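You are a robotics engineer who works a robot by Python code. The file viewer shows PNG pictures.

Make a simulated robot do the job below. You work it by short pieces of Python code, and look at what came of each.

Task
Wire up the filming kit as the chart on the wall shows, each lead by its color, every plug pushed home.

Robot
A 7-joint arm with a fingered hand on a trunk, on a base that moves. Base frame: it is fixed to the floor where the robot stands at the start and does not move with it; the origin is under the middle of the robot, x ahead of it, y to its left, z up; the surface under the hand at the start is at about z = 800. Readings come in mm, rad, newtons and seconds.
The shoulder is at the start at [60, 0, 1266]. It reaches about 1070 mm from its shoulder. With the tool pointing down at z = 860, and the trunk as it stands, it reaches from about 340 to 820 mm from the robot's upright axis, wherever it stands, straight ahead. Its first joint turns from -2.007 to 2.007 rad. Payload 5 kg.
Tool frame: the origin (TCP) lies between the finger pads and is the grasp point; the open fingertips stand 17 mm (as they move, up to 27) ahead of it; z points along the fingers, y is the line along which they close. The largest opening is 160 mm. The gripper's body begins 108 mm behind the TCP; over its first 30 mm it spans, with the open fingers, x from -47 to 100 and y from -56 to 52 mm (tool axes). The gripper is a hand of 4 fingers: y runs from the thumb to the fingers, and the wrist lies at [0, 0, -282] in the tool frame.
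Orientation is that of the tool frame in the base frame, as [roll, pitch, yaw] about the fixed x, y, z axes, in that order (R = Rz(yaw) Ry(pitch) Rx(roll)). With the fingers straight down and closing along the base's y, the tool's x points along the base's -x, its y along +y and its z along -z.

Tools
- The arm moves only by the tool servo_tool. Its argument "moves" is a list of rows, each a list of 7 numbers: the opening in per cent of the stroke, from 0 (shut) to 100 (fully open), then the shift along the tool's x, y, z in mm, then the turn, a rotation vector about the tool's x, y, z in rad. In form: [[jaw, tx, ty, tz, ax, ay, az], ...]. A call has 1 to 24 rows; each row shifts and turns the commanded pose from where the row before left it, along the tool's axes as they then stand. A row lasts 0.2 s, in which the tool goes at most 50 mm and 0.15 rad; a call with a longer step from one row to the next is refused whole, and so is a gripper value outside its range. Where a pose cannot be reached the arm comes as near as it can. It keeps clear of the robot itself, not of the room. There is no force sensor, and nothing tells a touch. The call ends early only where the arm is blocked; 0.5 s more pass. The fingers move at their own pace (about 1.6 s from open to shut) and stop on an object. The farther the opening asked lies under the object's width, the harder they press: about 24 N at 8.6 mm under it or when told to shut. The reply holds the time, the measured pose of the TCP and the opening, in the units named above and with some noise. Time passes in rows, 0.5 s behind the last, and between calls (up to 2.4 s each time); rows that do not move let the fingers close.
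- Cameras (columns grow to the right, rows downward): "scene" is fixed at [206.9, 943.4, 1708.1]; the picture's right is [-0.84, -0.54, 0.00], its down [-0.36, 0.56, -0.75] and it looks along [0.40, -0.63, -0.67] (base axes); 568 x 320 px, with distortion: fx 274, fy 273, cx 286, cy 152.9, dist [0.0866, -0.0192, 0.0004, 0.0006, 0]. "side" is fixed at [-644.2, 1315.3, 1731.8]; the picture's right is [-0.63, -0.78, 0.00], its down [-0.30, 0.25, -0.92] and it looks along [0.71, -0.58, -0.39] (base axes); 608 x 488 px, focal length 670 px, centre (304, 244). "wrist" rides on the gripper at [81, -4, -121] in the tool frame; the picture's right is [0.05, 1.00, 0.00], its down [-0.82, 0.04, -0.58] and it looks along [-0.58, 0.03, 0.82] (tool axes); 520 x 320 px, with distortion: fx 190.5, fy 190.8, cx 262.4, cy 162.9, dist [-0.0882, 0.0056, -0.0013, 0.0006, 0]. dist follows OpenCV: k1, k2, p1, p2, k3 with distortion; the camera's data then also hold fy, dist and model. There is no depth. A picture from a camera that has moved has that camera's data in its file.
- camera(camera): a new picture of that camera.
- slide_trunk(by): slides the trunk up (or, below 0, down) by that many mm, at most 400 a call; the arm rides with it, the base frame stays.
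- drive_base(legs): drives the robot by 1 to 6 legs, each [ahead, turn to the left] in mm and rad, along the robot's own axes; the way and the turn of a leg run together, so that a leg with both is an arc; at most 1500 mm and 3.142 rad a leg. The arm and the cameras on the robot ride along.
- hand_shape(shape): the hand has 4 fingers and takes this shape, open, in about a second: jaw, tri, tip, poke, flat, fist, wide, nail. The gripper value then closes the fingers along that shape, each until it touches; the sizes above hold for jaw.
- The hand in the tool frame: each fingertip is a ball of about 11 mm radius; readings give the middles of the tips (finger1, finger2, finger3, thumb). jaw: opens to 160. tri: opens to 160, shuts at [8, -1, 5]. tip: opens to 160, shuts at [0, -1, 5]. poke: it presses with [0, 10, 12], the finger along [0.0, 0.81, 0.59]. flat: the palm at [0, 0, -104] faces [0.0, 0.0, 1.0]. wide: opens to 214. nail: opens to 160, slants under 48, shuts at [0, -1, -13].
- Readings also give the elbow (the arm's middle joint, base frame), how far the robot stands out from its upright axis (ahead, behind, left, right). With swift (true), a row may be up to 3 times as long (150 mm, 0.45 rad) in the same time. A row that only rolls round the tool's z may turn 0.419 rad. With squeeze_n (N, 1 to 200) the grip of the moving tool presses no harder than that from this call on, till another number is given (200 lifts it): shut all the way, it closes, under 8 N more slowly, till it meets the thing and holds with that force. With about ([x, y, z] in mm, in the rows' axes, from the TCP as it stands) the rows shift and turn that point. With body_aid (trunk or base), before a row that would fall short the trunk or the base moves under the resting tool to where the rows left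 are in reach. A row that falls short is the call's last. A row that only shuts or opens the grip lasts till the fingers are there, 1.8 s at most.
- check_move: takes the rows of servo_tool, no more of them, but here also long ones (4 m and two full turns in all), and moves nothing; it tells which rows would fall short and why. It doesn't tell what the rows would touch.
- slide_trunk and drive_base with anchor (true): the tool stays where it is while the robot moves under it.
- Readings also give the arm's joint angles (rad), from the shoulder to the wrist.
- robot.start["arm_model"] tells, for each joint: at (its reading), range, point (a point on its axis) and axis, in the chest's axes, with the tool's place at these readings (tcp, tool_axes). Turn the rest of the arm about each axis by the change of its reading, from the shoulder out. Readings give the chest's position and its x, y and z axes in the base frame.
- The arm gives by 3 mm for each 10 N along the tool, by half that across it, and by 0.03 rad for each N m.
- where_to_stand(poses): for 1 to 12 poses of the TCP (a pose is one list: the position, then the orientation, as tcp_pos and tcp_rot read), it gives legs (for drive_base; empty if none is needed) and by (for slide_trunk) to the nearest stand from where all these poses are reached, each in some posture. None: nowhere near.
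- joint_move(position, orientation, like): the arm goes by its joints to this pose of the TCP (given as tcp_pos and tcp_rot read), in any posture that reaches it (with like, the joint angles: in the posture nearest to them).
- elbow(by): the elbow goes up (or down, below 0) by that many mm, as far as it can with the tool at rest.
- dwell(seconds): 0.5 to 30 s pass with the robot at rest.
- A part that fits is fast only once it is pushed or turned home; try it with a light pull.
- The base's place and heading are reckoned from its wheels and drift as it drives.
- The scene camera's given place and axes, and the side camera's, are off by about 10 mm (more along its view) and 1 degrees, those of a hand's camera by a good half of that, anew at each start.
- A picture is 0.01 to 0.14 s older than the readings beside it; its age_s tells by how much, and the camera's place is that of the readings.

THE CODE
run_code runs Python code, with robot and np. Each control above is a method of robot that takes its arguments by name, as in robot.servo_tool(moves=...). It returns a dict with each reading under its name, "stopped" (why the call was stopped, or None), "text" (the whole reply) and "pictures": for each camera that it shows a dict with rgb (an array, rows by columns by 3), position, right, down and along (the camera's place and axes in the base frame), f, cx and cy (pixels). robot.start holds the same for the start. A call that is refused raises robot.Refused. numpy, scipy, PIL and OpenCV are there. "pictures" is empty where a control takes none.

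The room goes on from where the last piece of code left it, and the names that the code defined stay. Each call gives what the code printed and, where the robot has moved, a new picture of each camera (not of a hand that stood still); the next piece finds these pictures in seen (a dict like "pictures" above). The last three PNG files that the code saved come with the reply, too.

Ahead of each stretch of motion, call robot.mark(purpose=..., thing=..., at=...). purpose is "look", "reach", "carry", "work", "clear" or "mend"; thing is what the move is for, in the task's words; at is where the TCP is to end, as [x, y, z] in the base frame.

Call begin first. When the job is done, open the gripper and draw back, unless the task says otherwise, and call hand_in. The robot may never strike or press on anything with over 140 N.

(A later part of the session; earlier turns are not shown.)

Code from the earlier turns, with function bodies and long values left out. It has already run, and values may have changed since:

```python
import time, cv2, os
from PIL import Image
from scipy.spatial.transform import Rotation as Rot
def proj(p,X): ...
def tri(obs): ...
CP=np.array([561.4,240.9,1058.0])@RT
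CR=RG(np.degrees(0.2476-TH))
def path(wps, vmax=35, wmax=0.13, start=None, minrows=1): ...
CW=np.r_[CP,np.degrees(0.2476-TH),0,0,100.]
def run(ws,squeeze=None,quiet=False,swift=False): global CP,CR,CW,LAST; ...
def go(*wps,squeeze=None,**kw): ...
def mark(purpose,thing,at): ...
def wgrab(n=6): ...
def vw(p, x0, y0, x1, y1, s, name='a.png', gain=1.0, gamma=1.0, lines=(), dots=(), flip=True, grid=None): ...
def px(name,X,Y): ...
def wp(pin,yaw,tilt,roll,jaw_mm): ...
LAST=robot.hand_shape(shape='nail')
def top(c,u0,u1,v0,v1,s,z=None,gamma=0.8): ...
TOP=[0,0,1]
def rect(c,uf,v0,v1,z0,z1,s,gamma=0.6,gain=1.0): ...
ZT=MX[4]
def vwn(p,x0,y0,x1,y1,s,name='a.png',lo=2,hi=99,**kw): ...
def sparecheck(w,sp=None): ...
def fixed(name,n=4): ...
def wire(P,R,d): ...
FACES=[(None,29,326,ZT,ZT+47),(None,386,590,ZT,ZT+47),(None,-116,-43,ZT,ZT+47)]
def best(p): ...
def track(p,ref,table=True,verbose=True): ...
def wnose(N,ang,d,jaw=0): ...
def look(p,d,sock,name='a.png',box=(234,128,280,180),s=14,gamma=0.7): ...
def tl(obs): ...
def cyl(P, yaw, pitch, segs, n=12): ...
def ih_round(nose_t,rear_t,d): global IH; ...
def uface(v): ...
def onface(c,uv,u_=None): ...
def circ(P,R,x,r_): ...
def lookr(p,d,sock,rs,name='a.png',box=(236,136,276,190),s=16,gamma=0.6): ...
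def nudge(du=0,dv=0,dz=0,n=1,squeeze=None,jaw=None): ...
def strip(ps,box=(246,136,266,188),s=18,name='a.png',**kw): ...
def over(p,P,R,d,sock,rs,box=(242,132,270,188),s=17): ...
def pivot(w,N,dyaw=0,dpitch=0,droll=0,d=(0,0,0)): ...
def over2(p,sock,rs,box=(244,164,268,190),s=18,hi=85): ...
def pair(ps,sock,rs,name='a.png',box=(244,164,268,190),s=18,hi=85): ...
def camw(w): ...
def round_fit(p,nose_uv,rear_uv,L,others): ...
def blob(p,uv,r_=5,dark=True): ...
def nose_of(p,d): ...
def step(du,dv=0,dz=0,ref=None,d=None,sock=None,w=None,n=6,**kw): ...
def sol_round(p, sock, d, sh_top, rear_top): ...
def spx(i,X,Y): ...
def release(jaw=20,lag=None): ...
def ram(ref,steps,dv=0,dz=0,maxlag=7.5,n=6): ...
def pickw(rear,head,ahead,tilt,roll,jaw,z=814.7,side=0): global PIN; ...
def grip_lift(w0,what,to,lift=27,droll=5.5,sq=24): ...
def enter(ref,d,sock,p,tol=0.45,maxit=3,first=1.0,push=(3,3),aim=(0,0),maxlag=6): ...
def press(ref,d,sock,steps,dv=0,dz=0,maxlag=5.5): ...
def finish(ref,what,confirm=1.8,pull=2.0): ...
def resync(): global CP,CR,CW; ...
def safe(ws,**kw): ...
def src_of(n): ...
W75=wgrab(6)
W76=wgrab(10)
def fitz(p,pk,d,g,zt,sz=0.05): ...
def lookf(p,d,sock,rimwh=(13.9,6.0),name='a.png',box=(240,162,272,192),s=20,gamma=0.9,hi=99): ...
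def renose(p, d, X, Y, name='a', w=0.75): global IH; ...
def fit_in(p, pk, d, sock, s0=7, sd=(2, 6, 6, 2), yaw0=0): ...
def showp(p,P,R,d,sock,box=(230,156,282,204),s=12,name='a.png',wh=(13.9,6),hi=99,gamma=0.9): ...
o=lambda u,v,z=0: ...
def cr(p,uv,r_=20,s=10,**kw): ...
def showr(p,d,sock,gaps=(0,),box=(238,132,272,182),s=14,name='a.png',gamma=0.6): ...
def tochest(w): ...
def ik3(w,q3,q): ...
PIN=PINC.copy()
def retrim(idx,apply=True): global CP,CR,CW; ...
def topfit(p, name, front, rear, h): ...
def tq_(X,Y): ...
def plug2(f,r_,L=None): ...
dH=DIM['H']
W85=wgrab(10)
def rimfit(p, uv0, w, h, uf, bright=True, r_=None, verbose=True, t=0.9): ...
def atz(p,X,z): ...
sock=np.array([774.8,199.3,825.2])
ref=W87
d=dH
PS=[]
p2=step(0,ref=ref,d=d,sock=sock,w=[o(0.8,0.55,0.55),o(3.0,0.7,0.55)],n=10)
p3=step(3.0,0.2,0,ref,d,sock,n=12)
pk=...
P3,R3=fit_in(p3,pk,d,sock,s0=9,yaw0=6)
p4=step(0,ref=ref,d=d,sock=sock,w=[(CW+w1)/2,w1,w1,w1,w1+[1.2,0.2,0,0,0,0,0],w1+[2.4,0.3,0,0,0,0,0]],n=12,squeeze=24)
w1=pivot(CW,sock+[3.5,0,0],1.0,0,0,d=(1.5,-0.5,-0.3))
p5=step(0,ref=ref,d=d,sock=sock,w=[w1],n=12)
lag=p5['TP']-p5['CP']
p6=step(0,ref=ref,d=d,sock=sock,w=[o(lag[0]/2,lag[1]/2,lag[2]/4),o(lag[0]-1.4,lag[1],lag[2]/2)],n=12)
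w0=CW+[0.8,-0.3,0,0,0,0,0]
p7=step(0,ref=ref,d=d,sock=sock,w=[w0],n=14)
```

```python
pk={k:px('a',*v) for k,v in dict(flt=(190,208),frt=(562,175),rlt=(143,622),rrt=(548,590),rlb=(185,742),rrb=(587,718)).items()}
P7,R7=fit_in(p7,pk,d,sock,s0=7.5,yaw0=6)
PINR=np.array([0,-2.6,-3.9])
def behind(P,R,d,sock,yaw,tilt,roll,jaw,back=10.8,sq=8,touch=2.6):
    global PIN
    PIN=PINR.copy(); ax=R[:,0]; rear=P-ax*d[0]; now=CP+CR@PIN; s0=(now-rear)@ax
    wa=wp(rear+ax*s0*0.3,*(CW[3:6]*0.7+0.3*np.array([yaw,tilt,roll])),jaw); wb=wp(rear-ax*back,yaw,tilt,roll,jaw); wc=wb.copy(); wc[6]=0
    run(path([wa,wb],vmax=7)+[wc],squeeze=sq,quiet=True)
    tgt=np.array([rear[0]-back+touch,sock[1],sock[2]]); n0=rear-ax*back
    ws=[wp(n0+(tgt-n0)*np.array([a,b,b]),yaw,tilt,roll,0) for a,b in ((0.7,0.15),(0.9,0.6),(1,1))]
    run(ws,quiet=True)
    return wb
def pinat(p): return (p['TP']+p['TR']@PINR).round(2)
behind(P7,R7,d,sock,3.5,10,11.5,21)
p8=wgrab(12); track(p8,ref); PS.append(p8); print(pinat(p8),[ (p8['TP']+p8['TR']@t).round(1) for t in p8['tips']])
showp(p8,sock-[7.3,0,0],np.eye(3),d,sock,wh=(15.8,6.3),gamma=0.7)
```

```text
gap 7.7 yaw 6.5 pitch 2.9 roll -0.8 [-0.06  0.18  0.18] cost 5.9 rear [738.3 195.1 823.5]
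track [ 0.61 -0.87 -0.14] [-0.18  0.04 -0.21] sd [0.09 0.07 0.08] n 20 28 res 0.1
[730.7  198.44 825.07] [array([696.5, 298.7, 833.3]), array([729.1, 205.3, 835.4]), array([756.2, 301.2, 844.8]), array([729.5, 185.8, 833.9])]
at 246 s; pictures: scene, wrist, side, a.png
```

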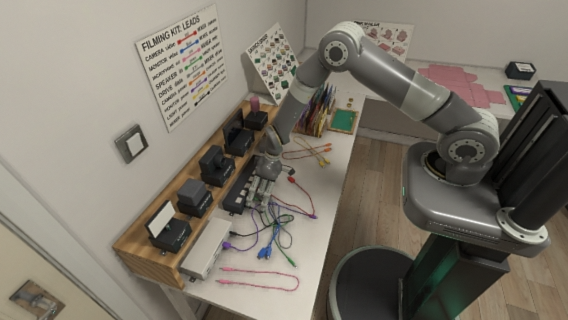

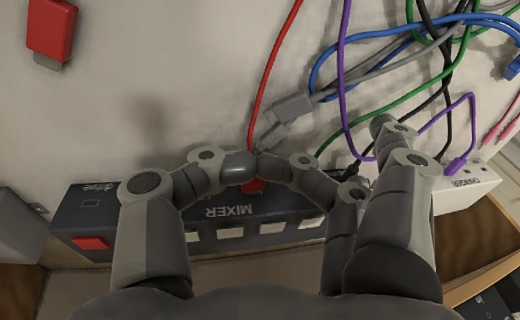

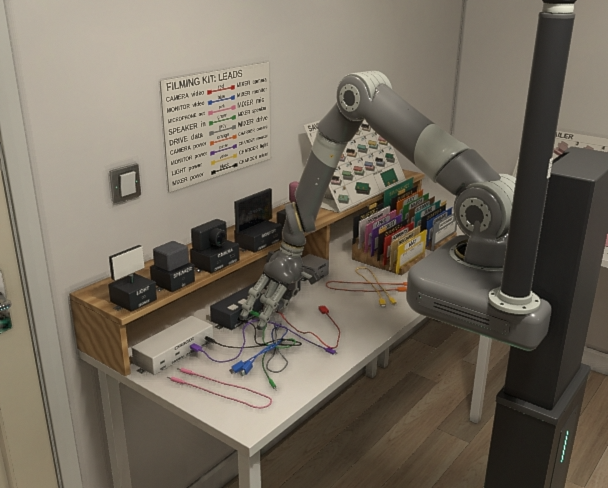

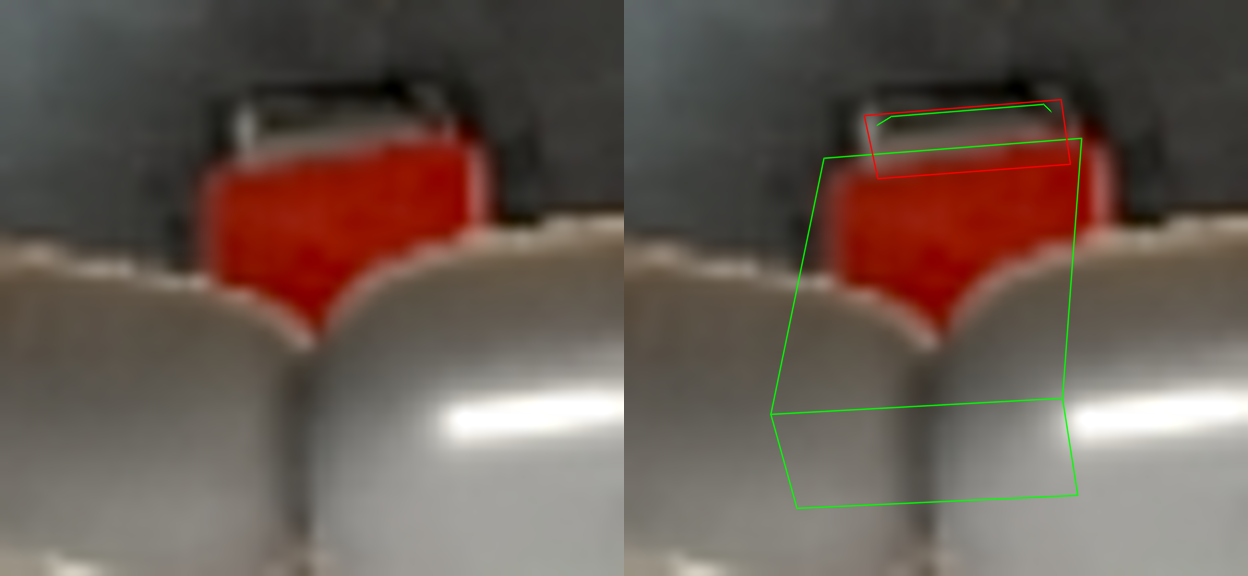

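```python
c=best(p8)
vwn(p8,222,110,290,204,11,'a.png',gamma=0.7,lines=[(proj(c,l),(0,255,0)) for l in wire(P7,R7,d)]+[(proj(c,[P7-R7[:,0]*29,P7-R7[:,0]*60]),(0,255,255))]);
vwn(p8,222,110,290,204,11,'b.png',gamma=0.7)
D=fixed('side',12); vwn(D,255,295,305,335,20,'c.png',flip=False,gamma=0.8,lines=[(proj(D,[P7-R7[:,0]*29,P7-R7[:,0]*45]),(0,255,255))]);
```

```text
at 246 s; pictures: a.png, b.png, c.png
```

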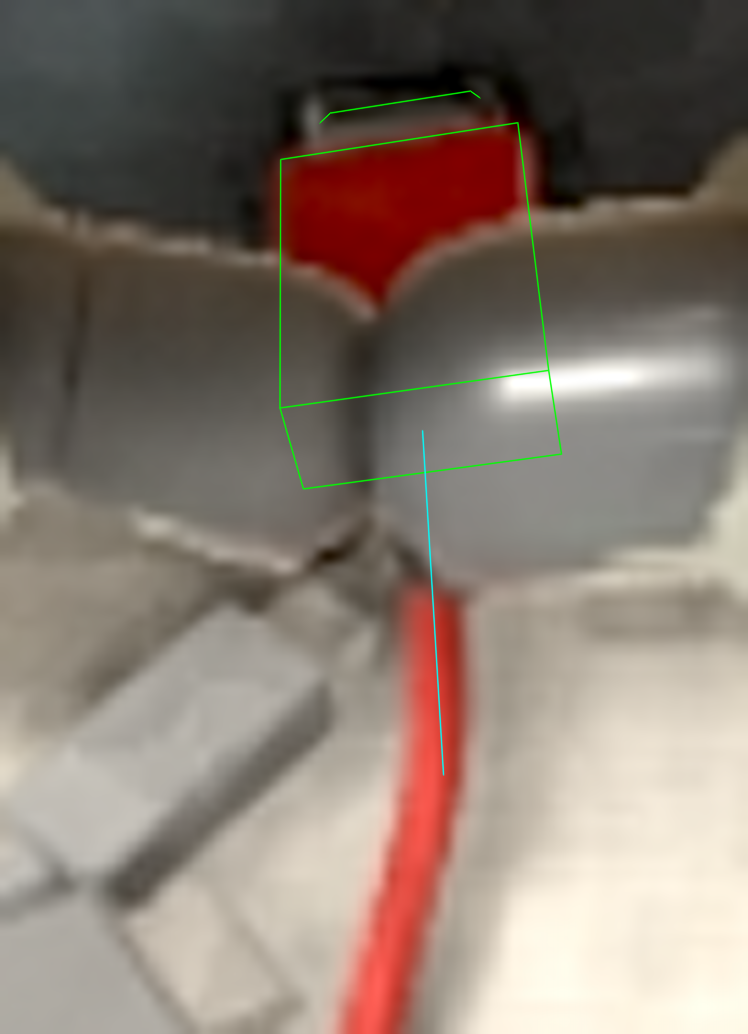

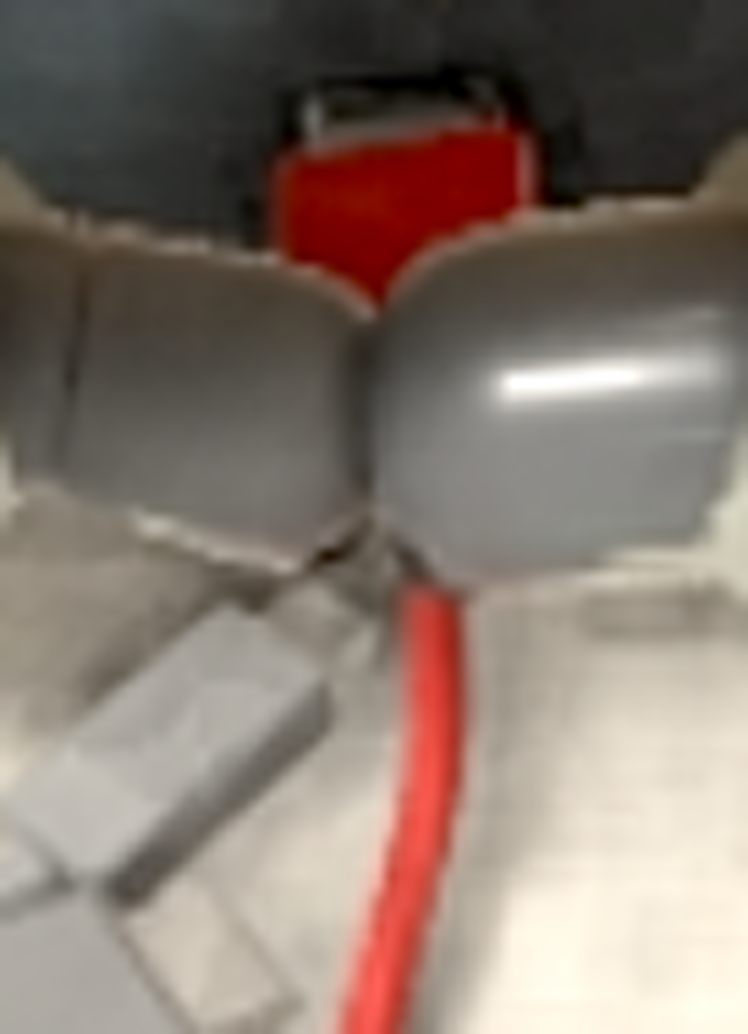

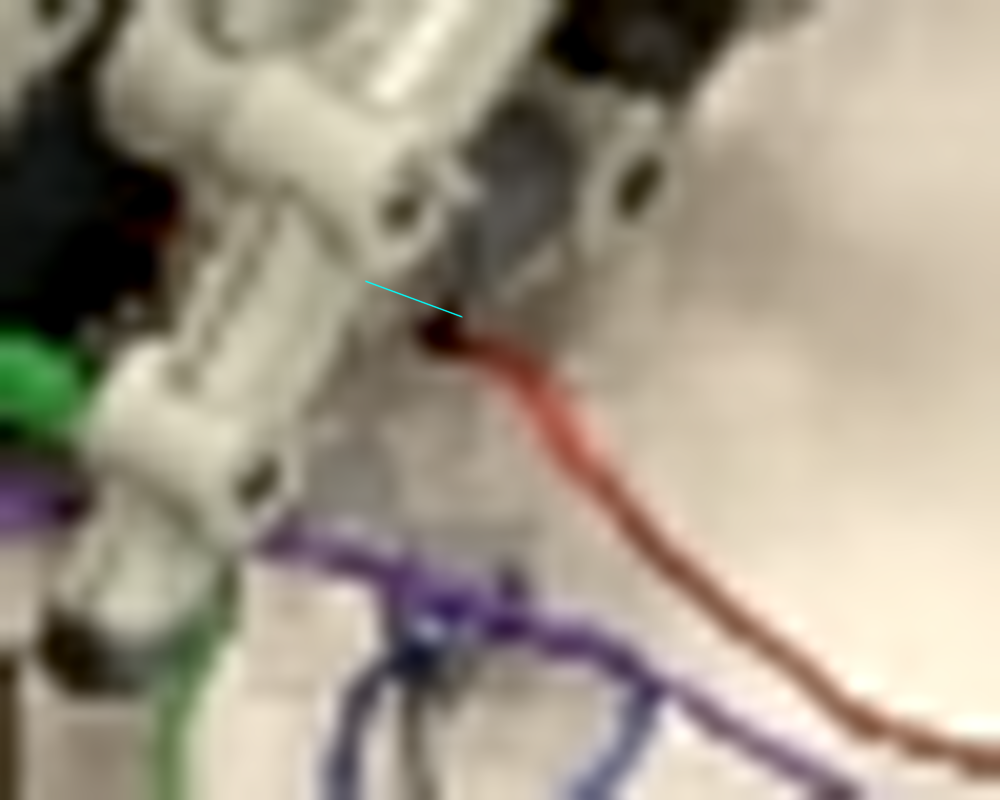

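```python
PIN=PINR.copy(); rear=P7-R7[:,0]*d[0]; n0=rear-R7[:,0]*10.8-[0,0,3.8]; ang=(3.5,10,11.5)
print(n0)
wa=wp(n0+[0,1.5,4.8],*ang,15); wb=wp(n0,*ang,15); wc=wp(n0,*ang,0)
w_=CW.copy(); w_[6]=15/1.6; w_[0]-=1
run([w_,wa,(wa+wb)/2,wb,wc],quiet=True)
tgt=np.array([rear[0]-10.8+2.4,sock[1]+0.5,sock[2]-1.5])
run([wp(n0+(tgt-n0)*np.array([a,b,b]),*ang,0) for a,b in ((0.6,0.2),(0.9,0.6),(1,1))],quiet=True)
p9=wgrab(12); track(p9,ref); PS.append(p9); print(pinat(p9),[ (p9['TP']+p9['TR']@t).round(1) for t in p9['tips']])
showp(p9,sock-[7.3,0,0],np.eye(3),d,sock,wh=(15.8,6.3),gamma=0.7,box=(230,130,282,204),s=11)
```

```text
[727.584 193.896 819.189]
track [-1.68 -2.   -1.66] [-0.2   0.29 -0.32] sd [0.09 0.07 0.08] n 23 28 res 0.11
[728.22 197.82 822.05] [array([694.3, 297.4, 830.5]), array([726.4, 206.7, 830.8]), array([753. , 304.1, 844.2]), array([727.2, 186.8, 828.7])]
at 250 s; pictures: scene, wrist, side, a.png
```

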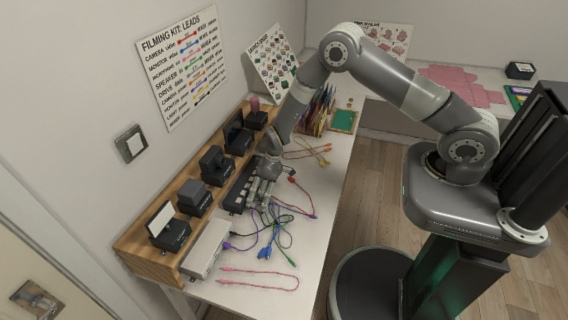

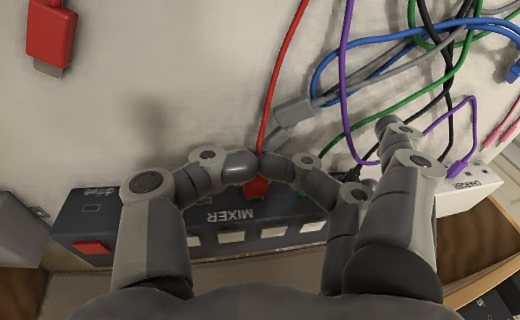

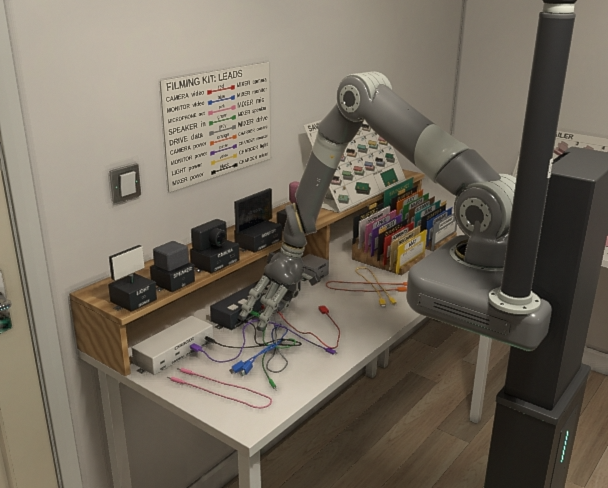

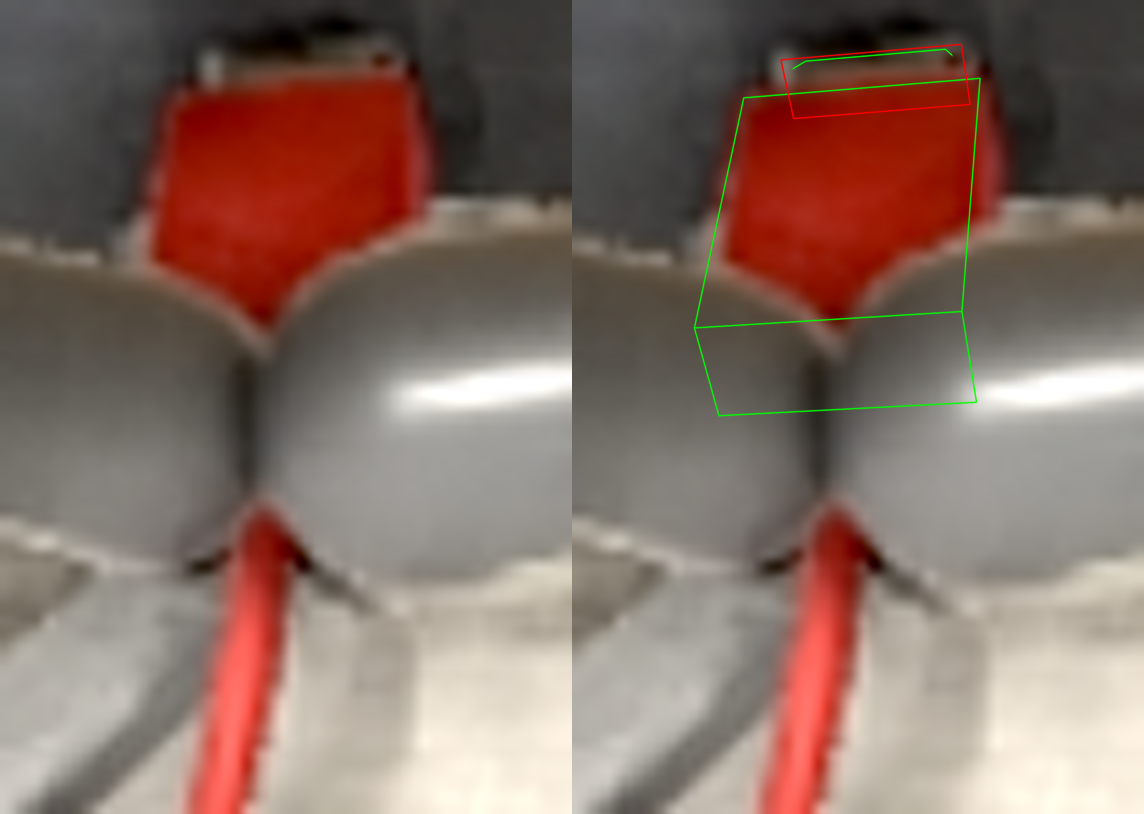

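```python
w0=CW.copy(); ps=[p9]
p=step(0,ref=ref,d=d,sock=sock,w=[o(0.3,1.0,1.3),o(1.5,1.8,2.4),o(3.5,2.0,2.6)],n=8); ps.append(p); print(pinat(p))
p=step(3.0,0,0,ref,d,sock,n=8); ps.append(p); print(pinat(p))
def shoulders(ps,sock,name='a.png',h=4.55,hw=16,gamma=0.8):
    out=[]
    for q_ in ps:
        c=best(q_); a=rect(c,sock[0],sock[1]-hw,sock[1]+hw,sock[2]-10,sock[2]+20,10,gamma=1.0).astype(float); a=np.clip((a/np.percentile(a,97))**gamma*240,0,255).astype(np.uint8).copy()
        for x0 in (0,a.shape[1]-40): cv2.line(a,(x0,int((20-h)*10)),(x0+40,int((20-h)*10)),(0,255,0),1)
        out.append(a)
    Image.fromarray(np.hstack(out)).save(name)
shoulders(ps,sock)
```

```text
lag [-4.27 -0.79 -1.69] rot [-0.1   0.23 -0.31] nose-sock [-13.59   3.89  -2.2 ] w 0.0 [0.2, 7.9, -10.9] [0.1, -12.0, -12.7]
[729.12 201.02 824.61]
lag [-3.77 -0.05 -0.91] rot [-0.12  0.22 -0.35] nose-sock [-10.09   4.6   -1.41] w 0.0 [0.2, 7.9, -10.9] [0.1, -12.0, -12.7]
[732.62 201.76 825.4 ]
at 251 s; pictures: scene, wrist, side, a.png
```

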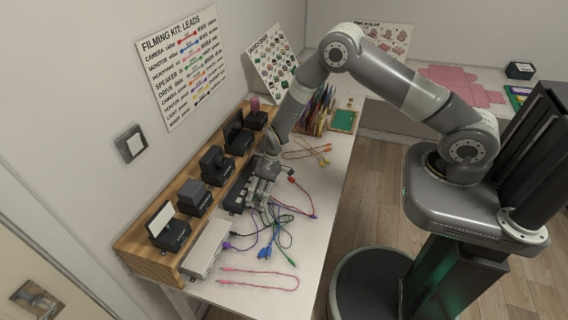

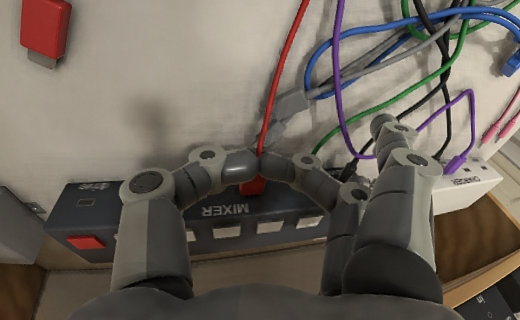

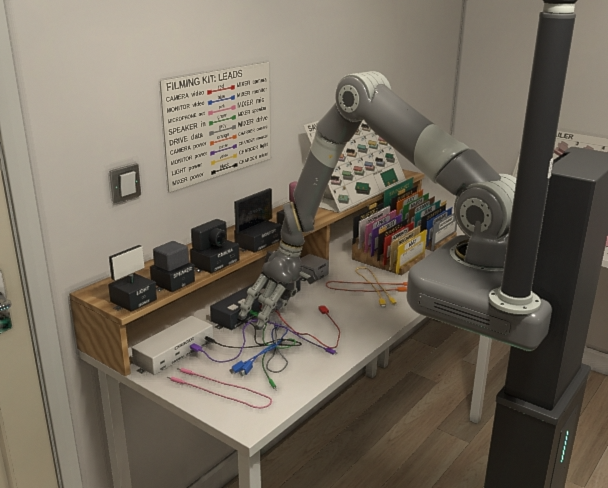

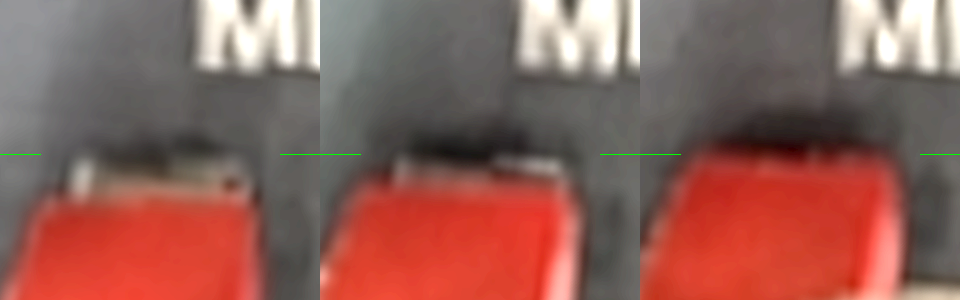

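```python
def pushhome(ps,steps,dv=0,dz=0,maxlag=9.3,verbose=True):
    for i,du in enumerate(steps):
        w0=CW.copy(); n=2 if du>3 else 1
        run([w0+np.r_[du*(k+1)/n,dv*(i==0),dz*(i==0),0,0,0,0] for k in range(n)],quiet=True); p=wgrab(8); track(p,ref,verbose=False); PS.append(p); ps.append(p)
        lag=p['TP']-p['CP']; print('pin',pinat(p),'lag',lag.round(1),'raw',(p['tcp']-p['CP']).round(1),'rot',np.degrees(Rot.from_matrix(p['TR']@p['CR'].T).as_rotvec()).round(2))
        if lag[0]<-maxlag: break
    return ps
pushhome(ps,[4,2.8],dv=-1.5)
shoulders(ps[1:],sock)
```

```text
pin [734.8  199.44 824.69] lag [-5.6 -0.9 -1.6] raw [-5.5 -0.2 -2.3] rot [-0.16  0.24 -0.34]
pin [735.32 199.16 824.8 ] lag [-7.9 -1.2 -1.5] raw [-7.9 -0.5 -2.2] rot [-0.13  0.27 -0.39]
at 252 s; pictures: scene, wrist, side, a.png
```

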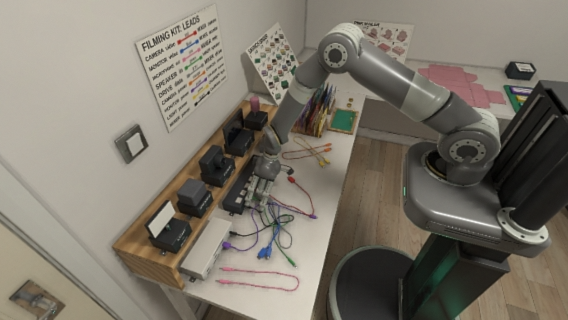

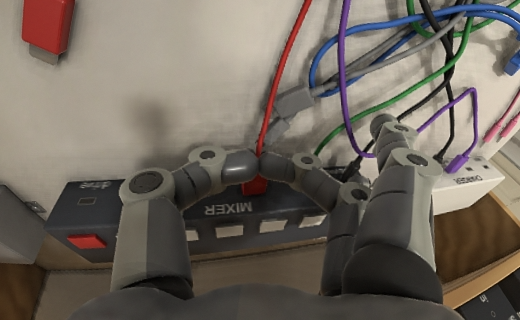

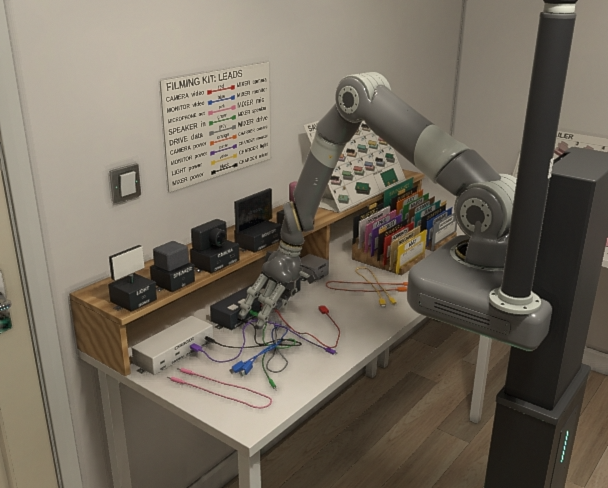

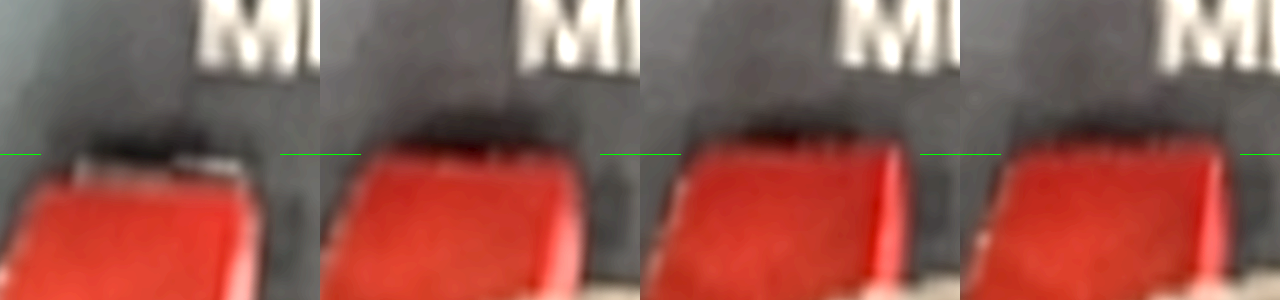

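```python
def letgo(what,up=(-14,0,32),jaw=24):
    lag=PS[-1]['TP']-PS[-1]['CP']; b=np.r_[lag[0]-1.2,lag[1]*0.7,lag[2]*0.5,0,0,0,0]
    w0=CW+b; w1=w0+[-1.5,0,0,0,0,0,0]; w1[6]=jaw/1.6; wup=w1+np.r_[up,0,0,0,0]
    mark('clear',what,wup); run([CW+b/2,w0,w1],squeeze=200,quiet=True); return wup
c=best(ps[-1]); Image.fromarray(top(c,610,690,35,115,10,z=ZT+9.1)).save('b.png')
wup=letgo('red plug in MIXER camera'); go(wup,vmax=18)
W88=wgrab(10); track(W88,ref); showp(W88,sock,np.eye(3),d,sock,box=(230,128,280,186),s=12,wh=(15.8,6.3),gamma=0.7)
Image.fromarray(top(best(W88),610,690,35,115,10,z=ZT+9.1)).save('c.png')
```

```text
t 254.3 cmd [719.1 202.8 854.3   3.5  10.   11.5  15. ] err [ 0.1  1.2 -0.5] [-0.23 -0.06 -0.18] w 24.4 q [ 0.16  0.92  0.04  1.8   0.52  0.39 -2.42] tips [0.2, 22.9, -11.6] [0.2, -25.4, -13.7]
track [0.1  0.11 0.1 ] [-0.19 -0.02 -0.19] sd [0.22 0.15 0.19] n 10 8 res 0.13
at 254 s; pictures: scene, wrist, side, b.png, a.png, c.png
```

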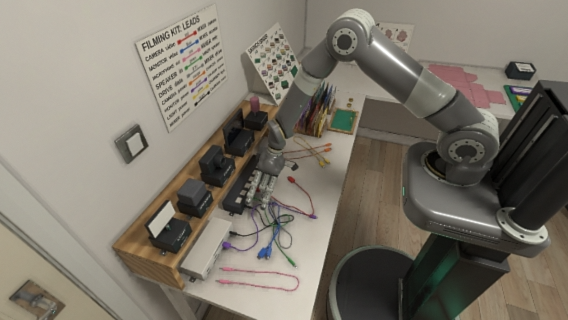

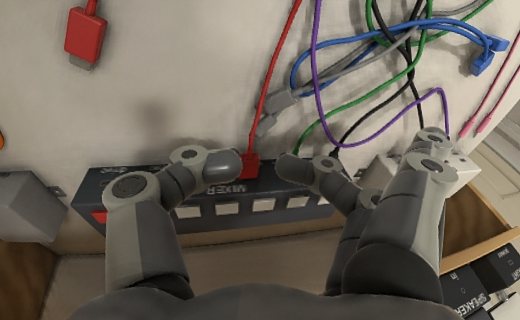

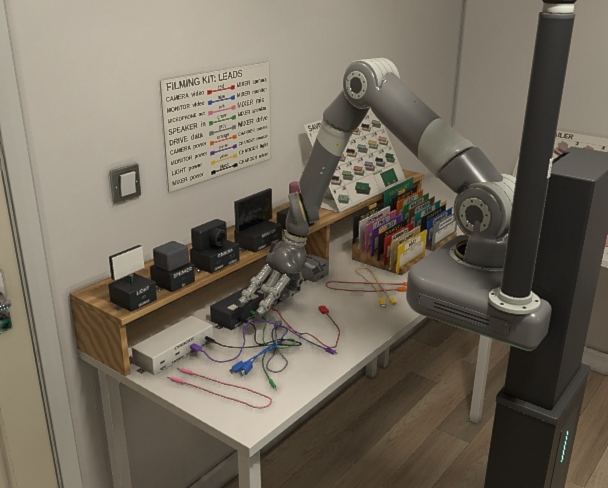

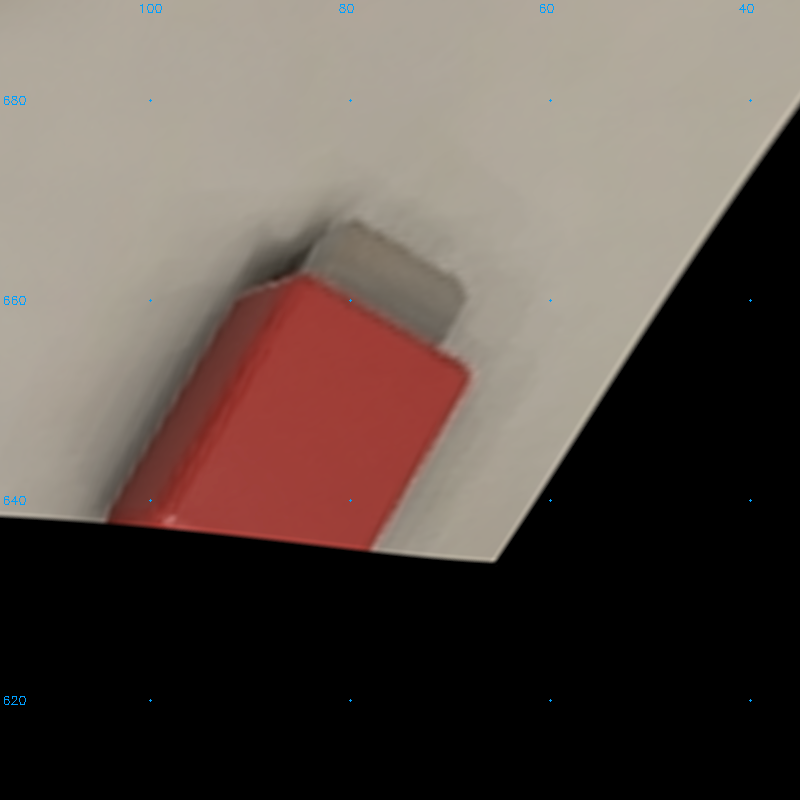

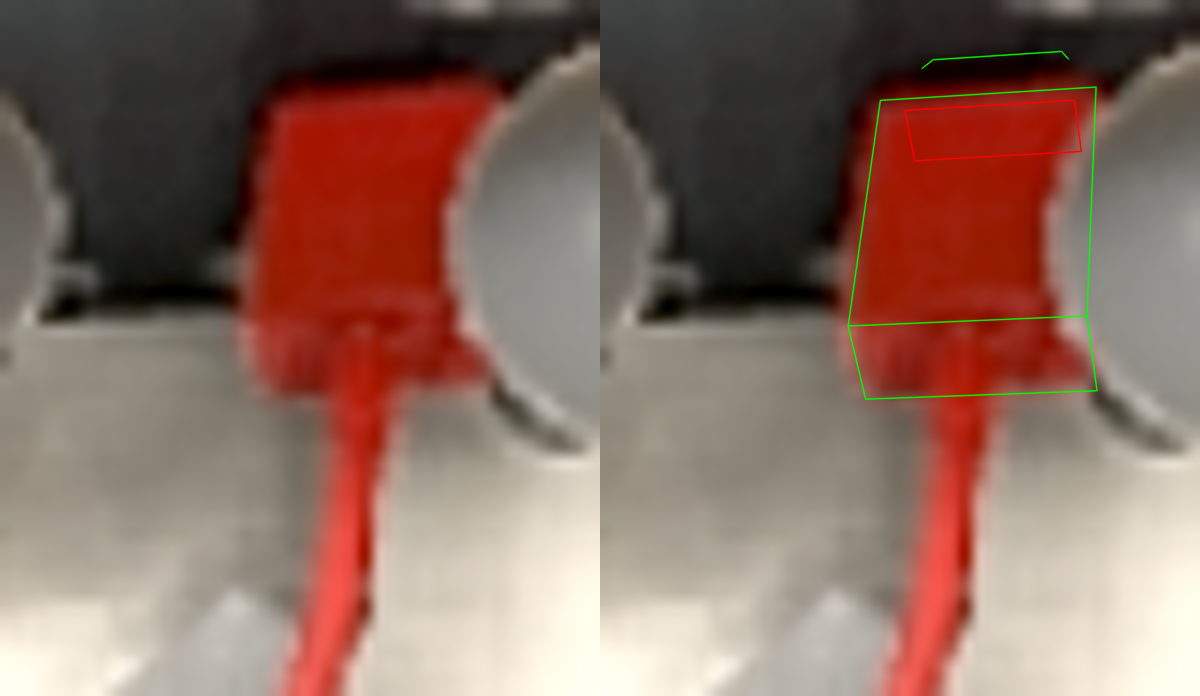

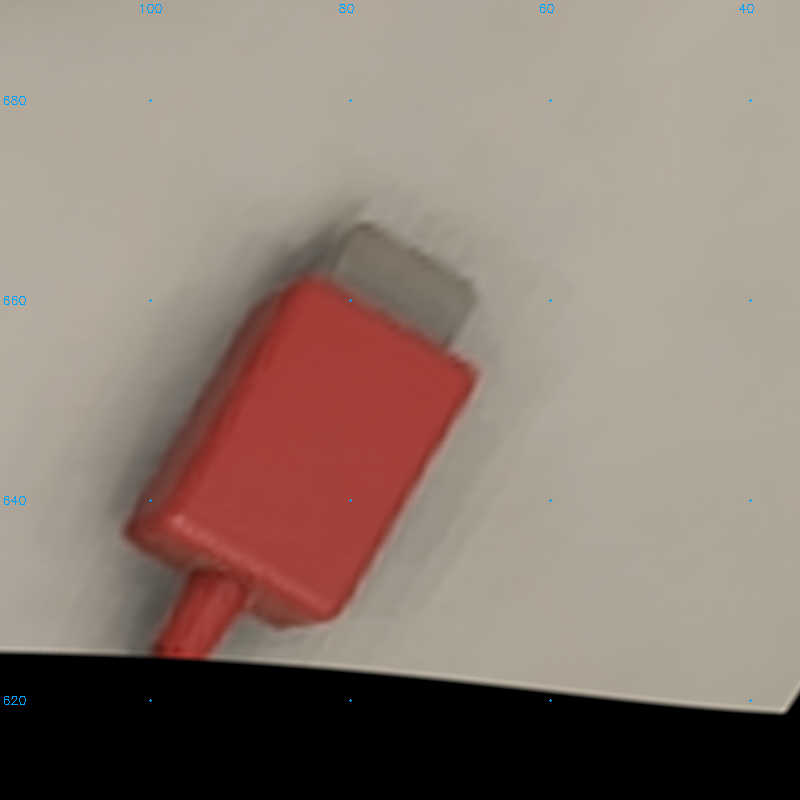

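```python
D=fixed('side',10); S=fixed('scene',10)
def boxl(c,u0,u1,v0,v1,z0,z1):
    return [(proj(c,[[u0,v0,z],[u0,v1,z],[u1,v1,z],[u1,v0,z],[u0,v0,z]]),(0,255,0)) for z in (z0,z1)]
vw(D,180,180,320,290,8,'a.png',flip=False,gamma=0.7)
vw(S,175,105,265,200,11,'b.png',flip=False,gamma=0.7)
vw(W76,40,70,200,165,7,'c.png',gamma=0.7);
```

```text
at 254 s; pictures: a.png, b.png, c.png
```

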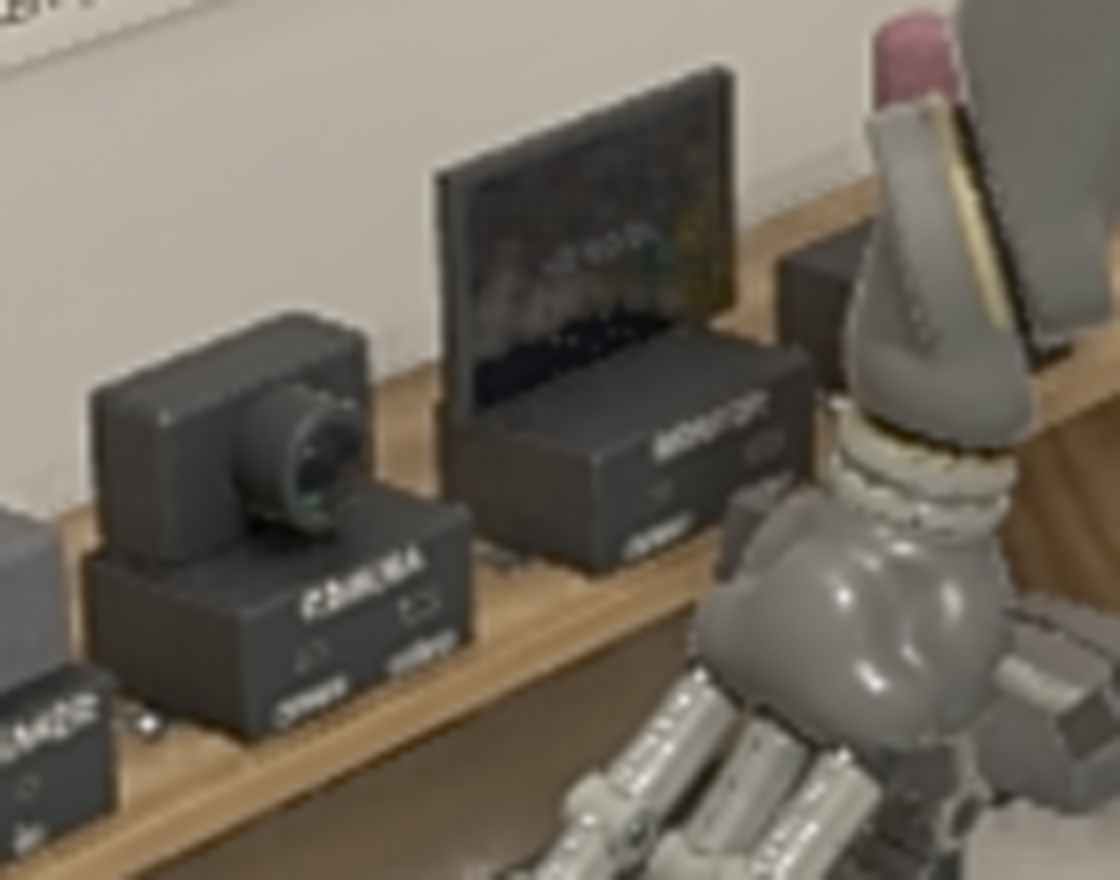

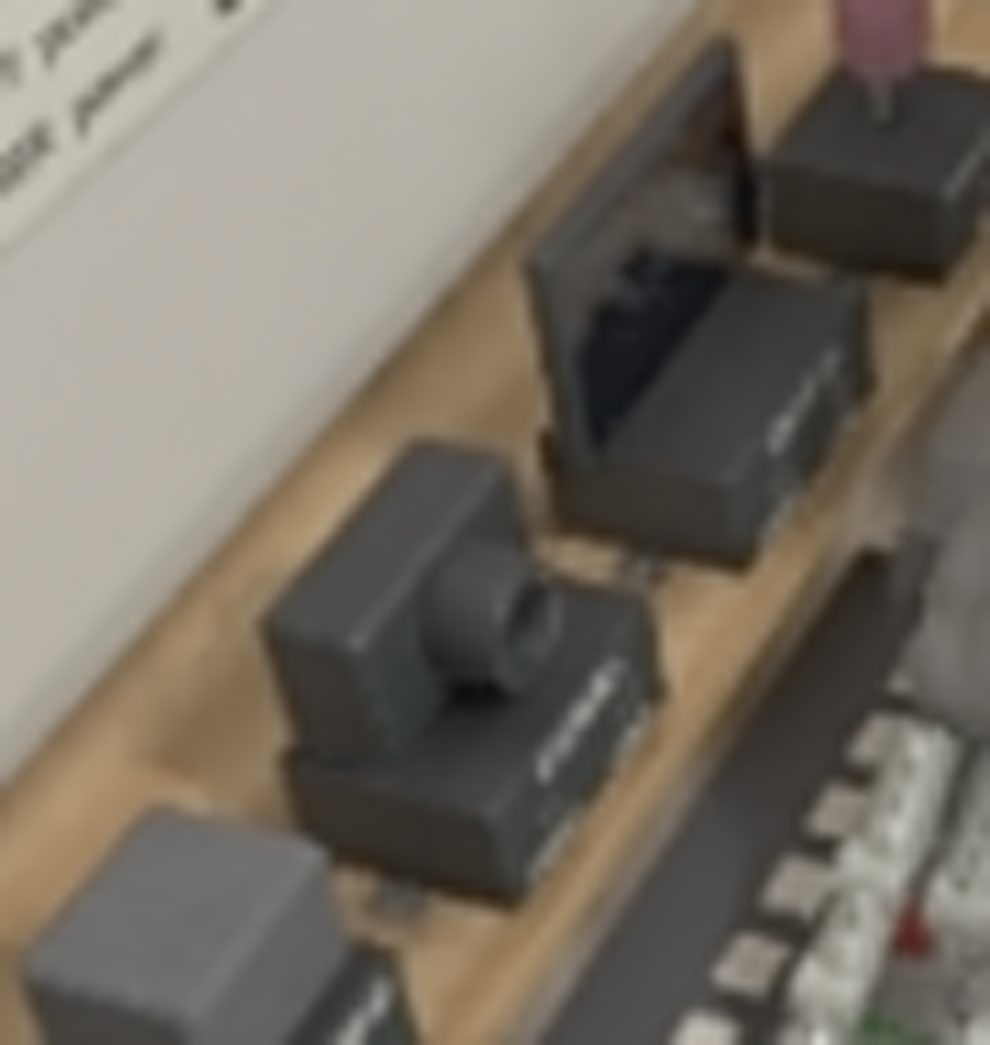

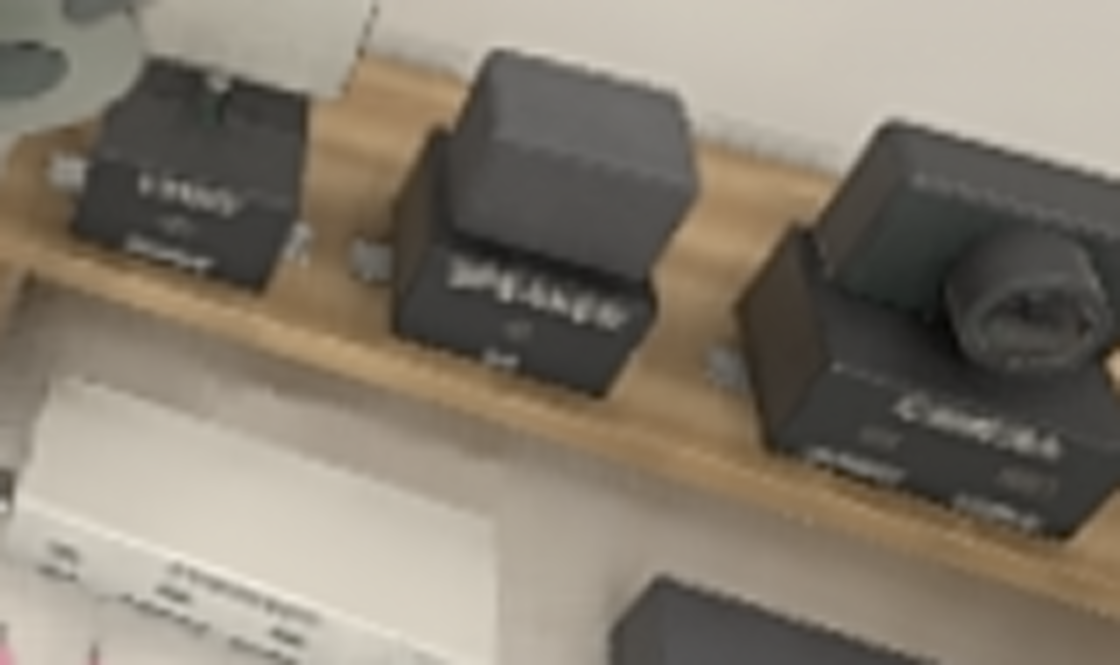

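```python
c76=best(W76)
for nm_,a,b,c_ in [('lens',(325,455),(530,620),(1030,320)),('tlf',(245,610),(495,808),(835,365)),('blf',(250,738),(512,905),(772,447)),('trf',(468,512),(650,598),None),('mon tlf',(597,458),(725,480),None),('body tlf',(165,415),(355,645),(915,178))]:
    L_=[(D,px('a',*a)),(S,px('b',*b))]+([(c76,px('c',*c_))] if c_ else [])
    X,e=tri(L_); print(nm_,X.round(1),np.abs(e).max().round(1))
ims=[]
for c in (D,c76,best(W85),best(W75)):
    a=rect(c,822.5,-110,610,945,1025,2,gamma=0.5,gain=1.6)
    for v_ in range(-100,610,50): cv2.putText(a,str(v_),(int((610-v_)*2)-10,10),0,0.35,(255,255,0),1); cv2.line(a,(int((610-v_)*2),12),(int((610-v_)*2),22),(255,255,0),1)
    cv2.line(a,(0,78),(30,78),(255,255,0),1); ims.append(a)
Image.fromarray(np.vstack(ims)).save('a.png')
```

```text
lens [ 831.8  292.6 1047.3] 0.9
tlf [ 825.3  338.6 1010. ] 1.0
blf [828.2 336.5 962. ] 1.1
trf [ 821.   239.3 1011.8] 0.1
mon tlf [ 826.8  169.3 1006.5] 0.2
body tlf [ 864.6  333.3 1065.8] 1.5
at 254 s; pictures: a.png
```

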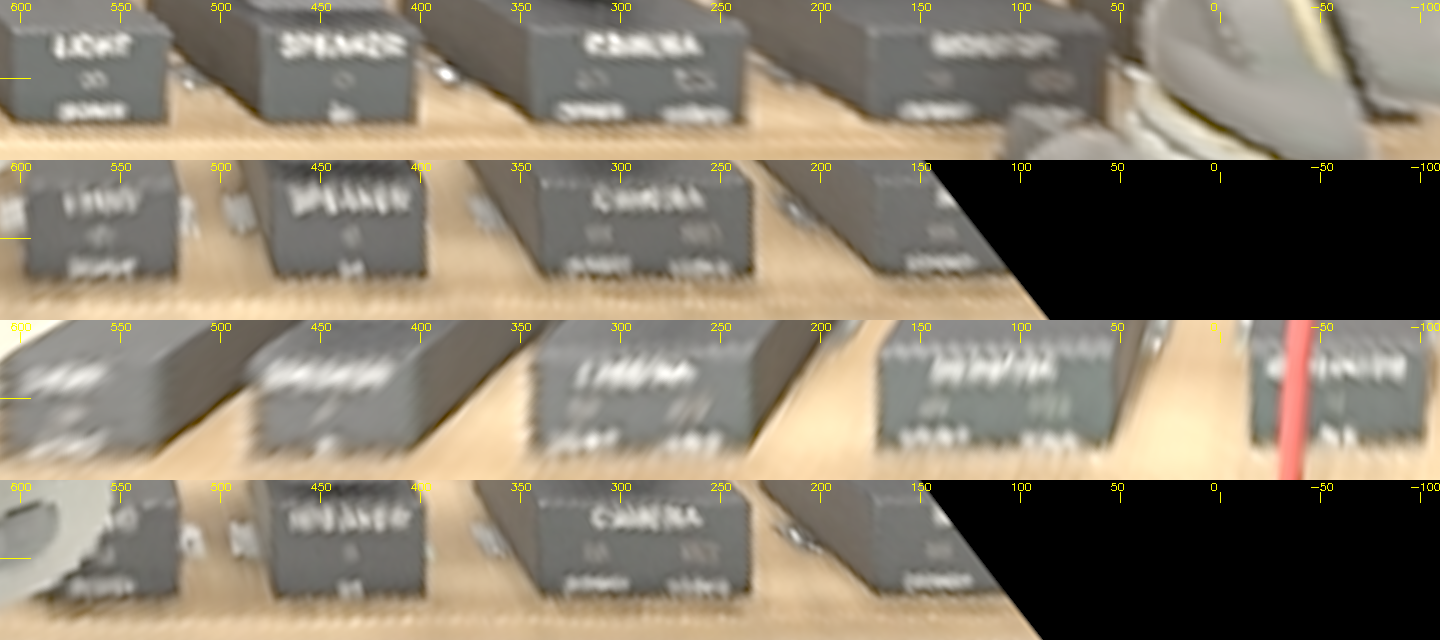

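```python
for f_ in [(823.0,526,600,963,1010),(823.0,401,475,963,1010),(823.0,236,343,963,1010),(823.0,55,172,963,1010),(823.0,-100,-15,963,1010)]: FACES.append(f_)
TOP[:]=[690,115,10]
rear,head=plug2((395,321),(253,570),dH[0])
w0=pickw(rear,head,6.5,12,4,29,z=814.9)
mark('reach','second red plug',w0)
safe(path([[670,135,852,-15,11,7,18],w0+[0,0,16,0,0,.5,0],w0],vmax=26))
grip_lift(w0,'red plug to CAMERA video',[800,262,984],sq=24)
W89=wgrab(10); print(LAST['fingertips'])
vwn(W89,230,132,286,192,16,'a.png',gamma=0.8);
```

```text
rear [632.8  89.8] head -29.7 len 28.7
t 256.4 cmd [642.2  88.1 802.7 -29.7  12.    4.   18.1] err [-0.1  1.7 -1.6] [ 0.21 -0.33  0.1 ] w 27.1 q [ 0.34  0.96  0.09  2.01  0.81 -0.09 -2.09] tips [0.3, 25.1, -12.7] [0.0, -27.2, -13.8]
t 257.7 cmd [642.2  88.1 802.7 -29.7  12.    4.    0. ] err [1.2 1.8 0.1] [ 0.65 -0.46 -0.03] w 16.5 q [ 0.35  0.96  0.1   2.01  0.8  -0.08 -2.09] tips [0.6, 17.4, -11.3] [-0.1, -22.2, -13.5]
t 259.0 cmd [642.2  88.1 829.7 -29.7  12.    9.5   0. ] err [ 0.6 -0.2 -2.3] [-0.02 -0.15  0.11] w 13.1 q [ 0.52  0.91  0.22  2.06  0.73 -0.07 -2.11] tips [-0.2, 16.3, -11.4] [0.8, -21.7, -13.6]
[[29.4, 103.7, 1.3], [-0.2, 16.3, -11.4], [-29.8, 104.9, 1.2], [0.8, -21.7, -13.6]]
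at 259 s; pictures: scene, wrist, side, a.png
```

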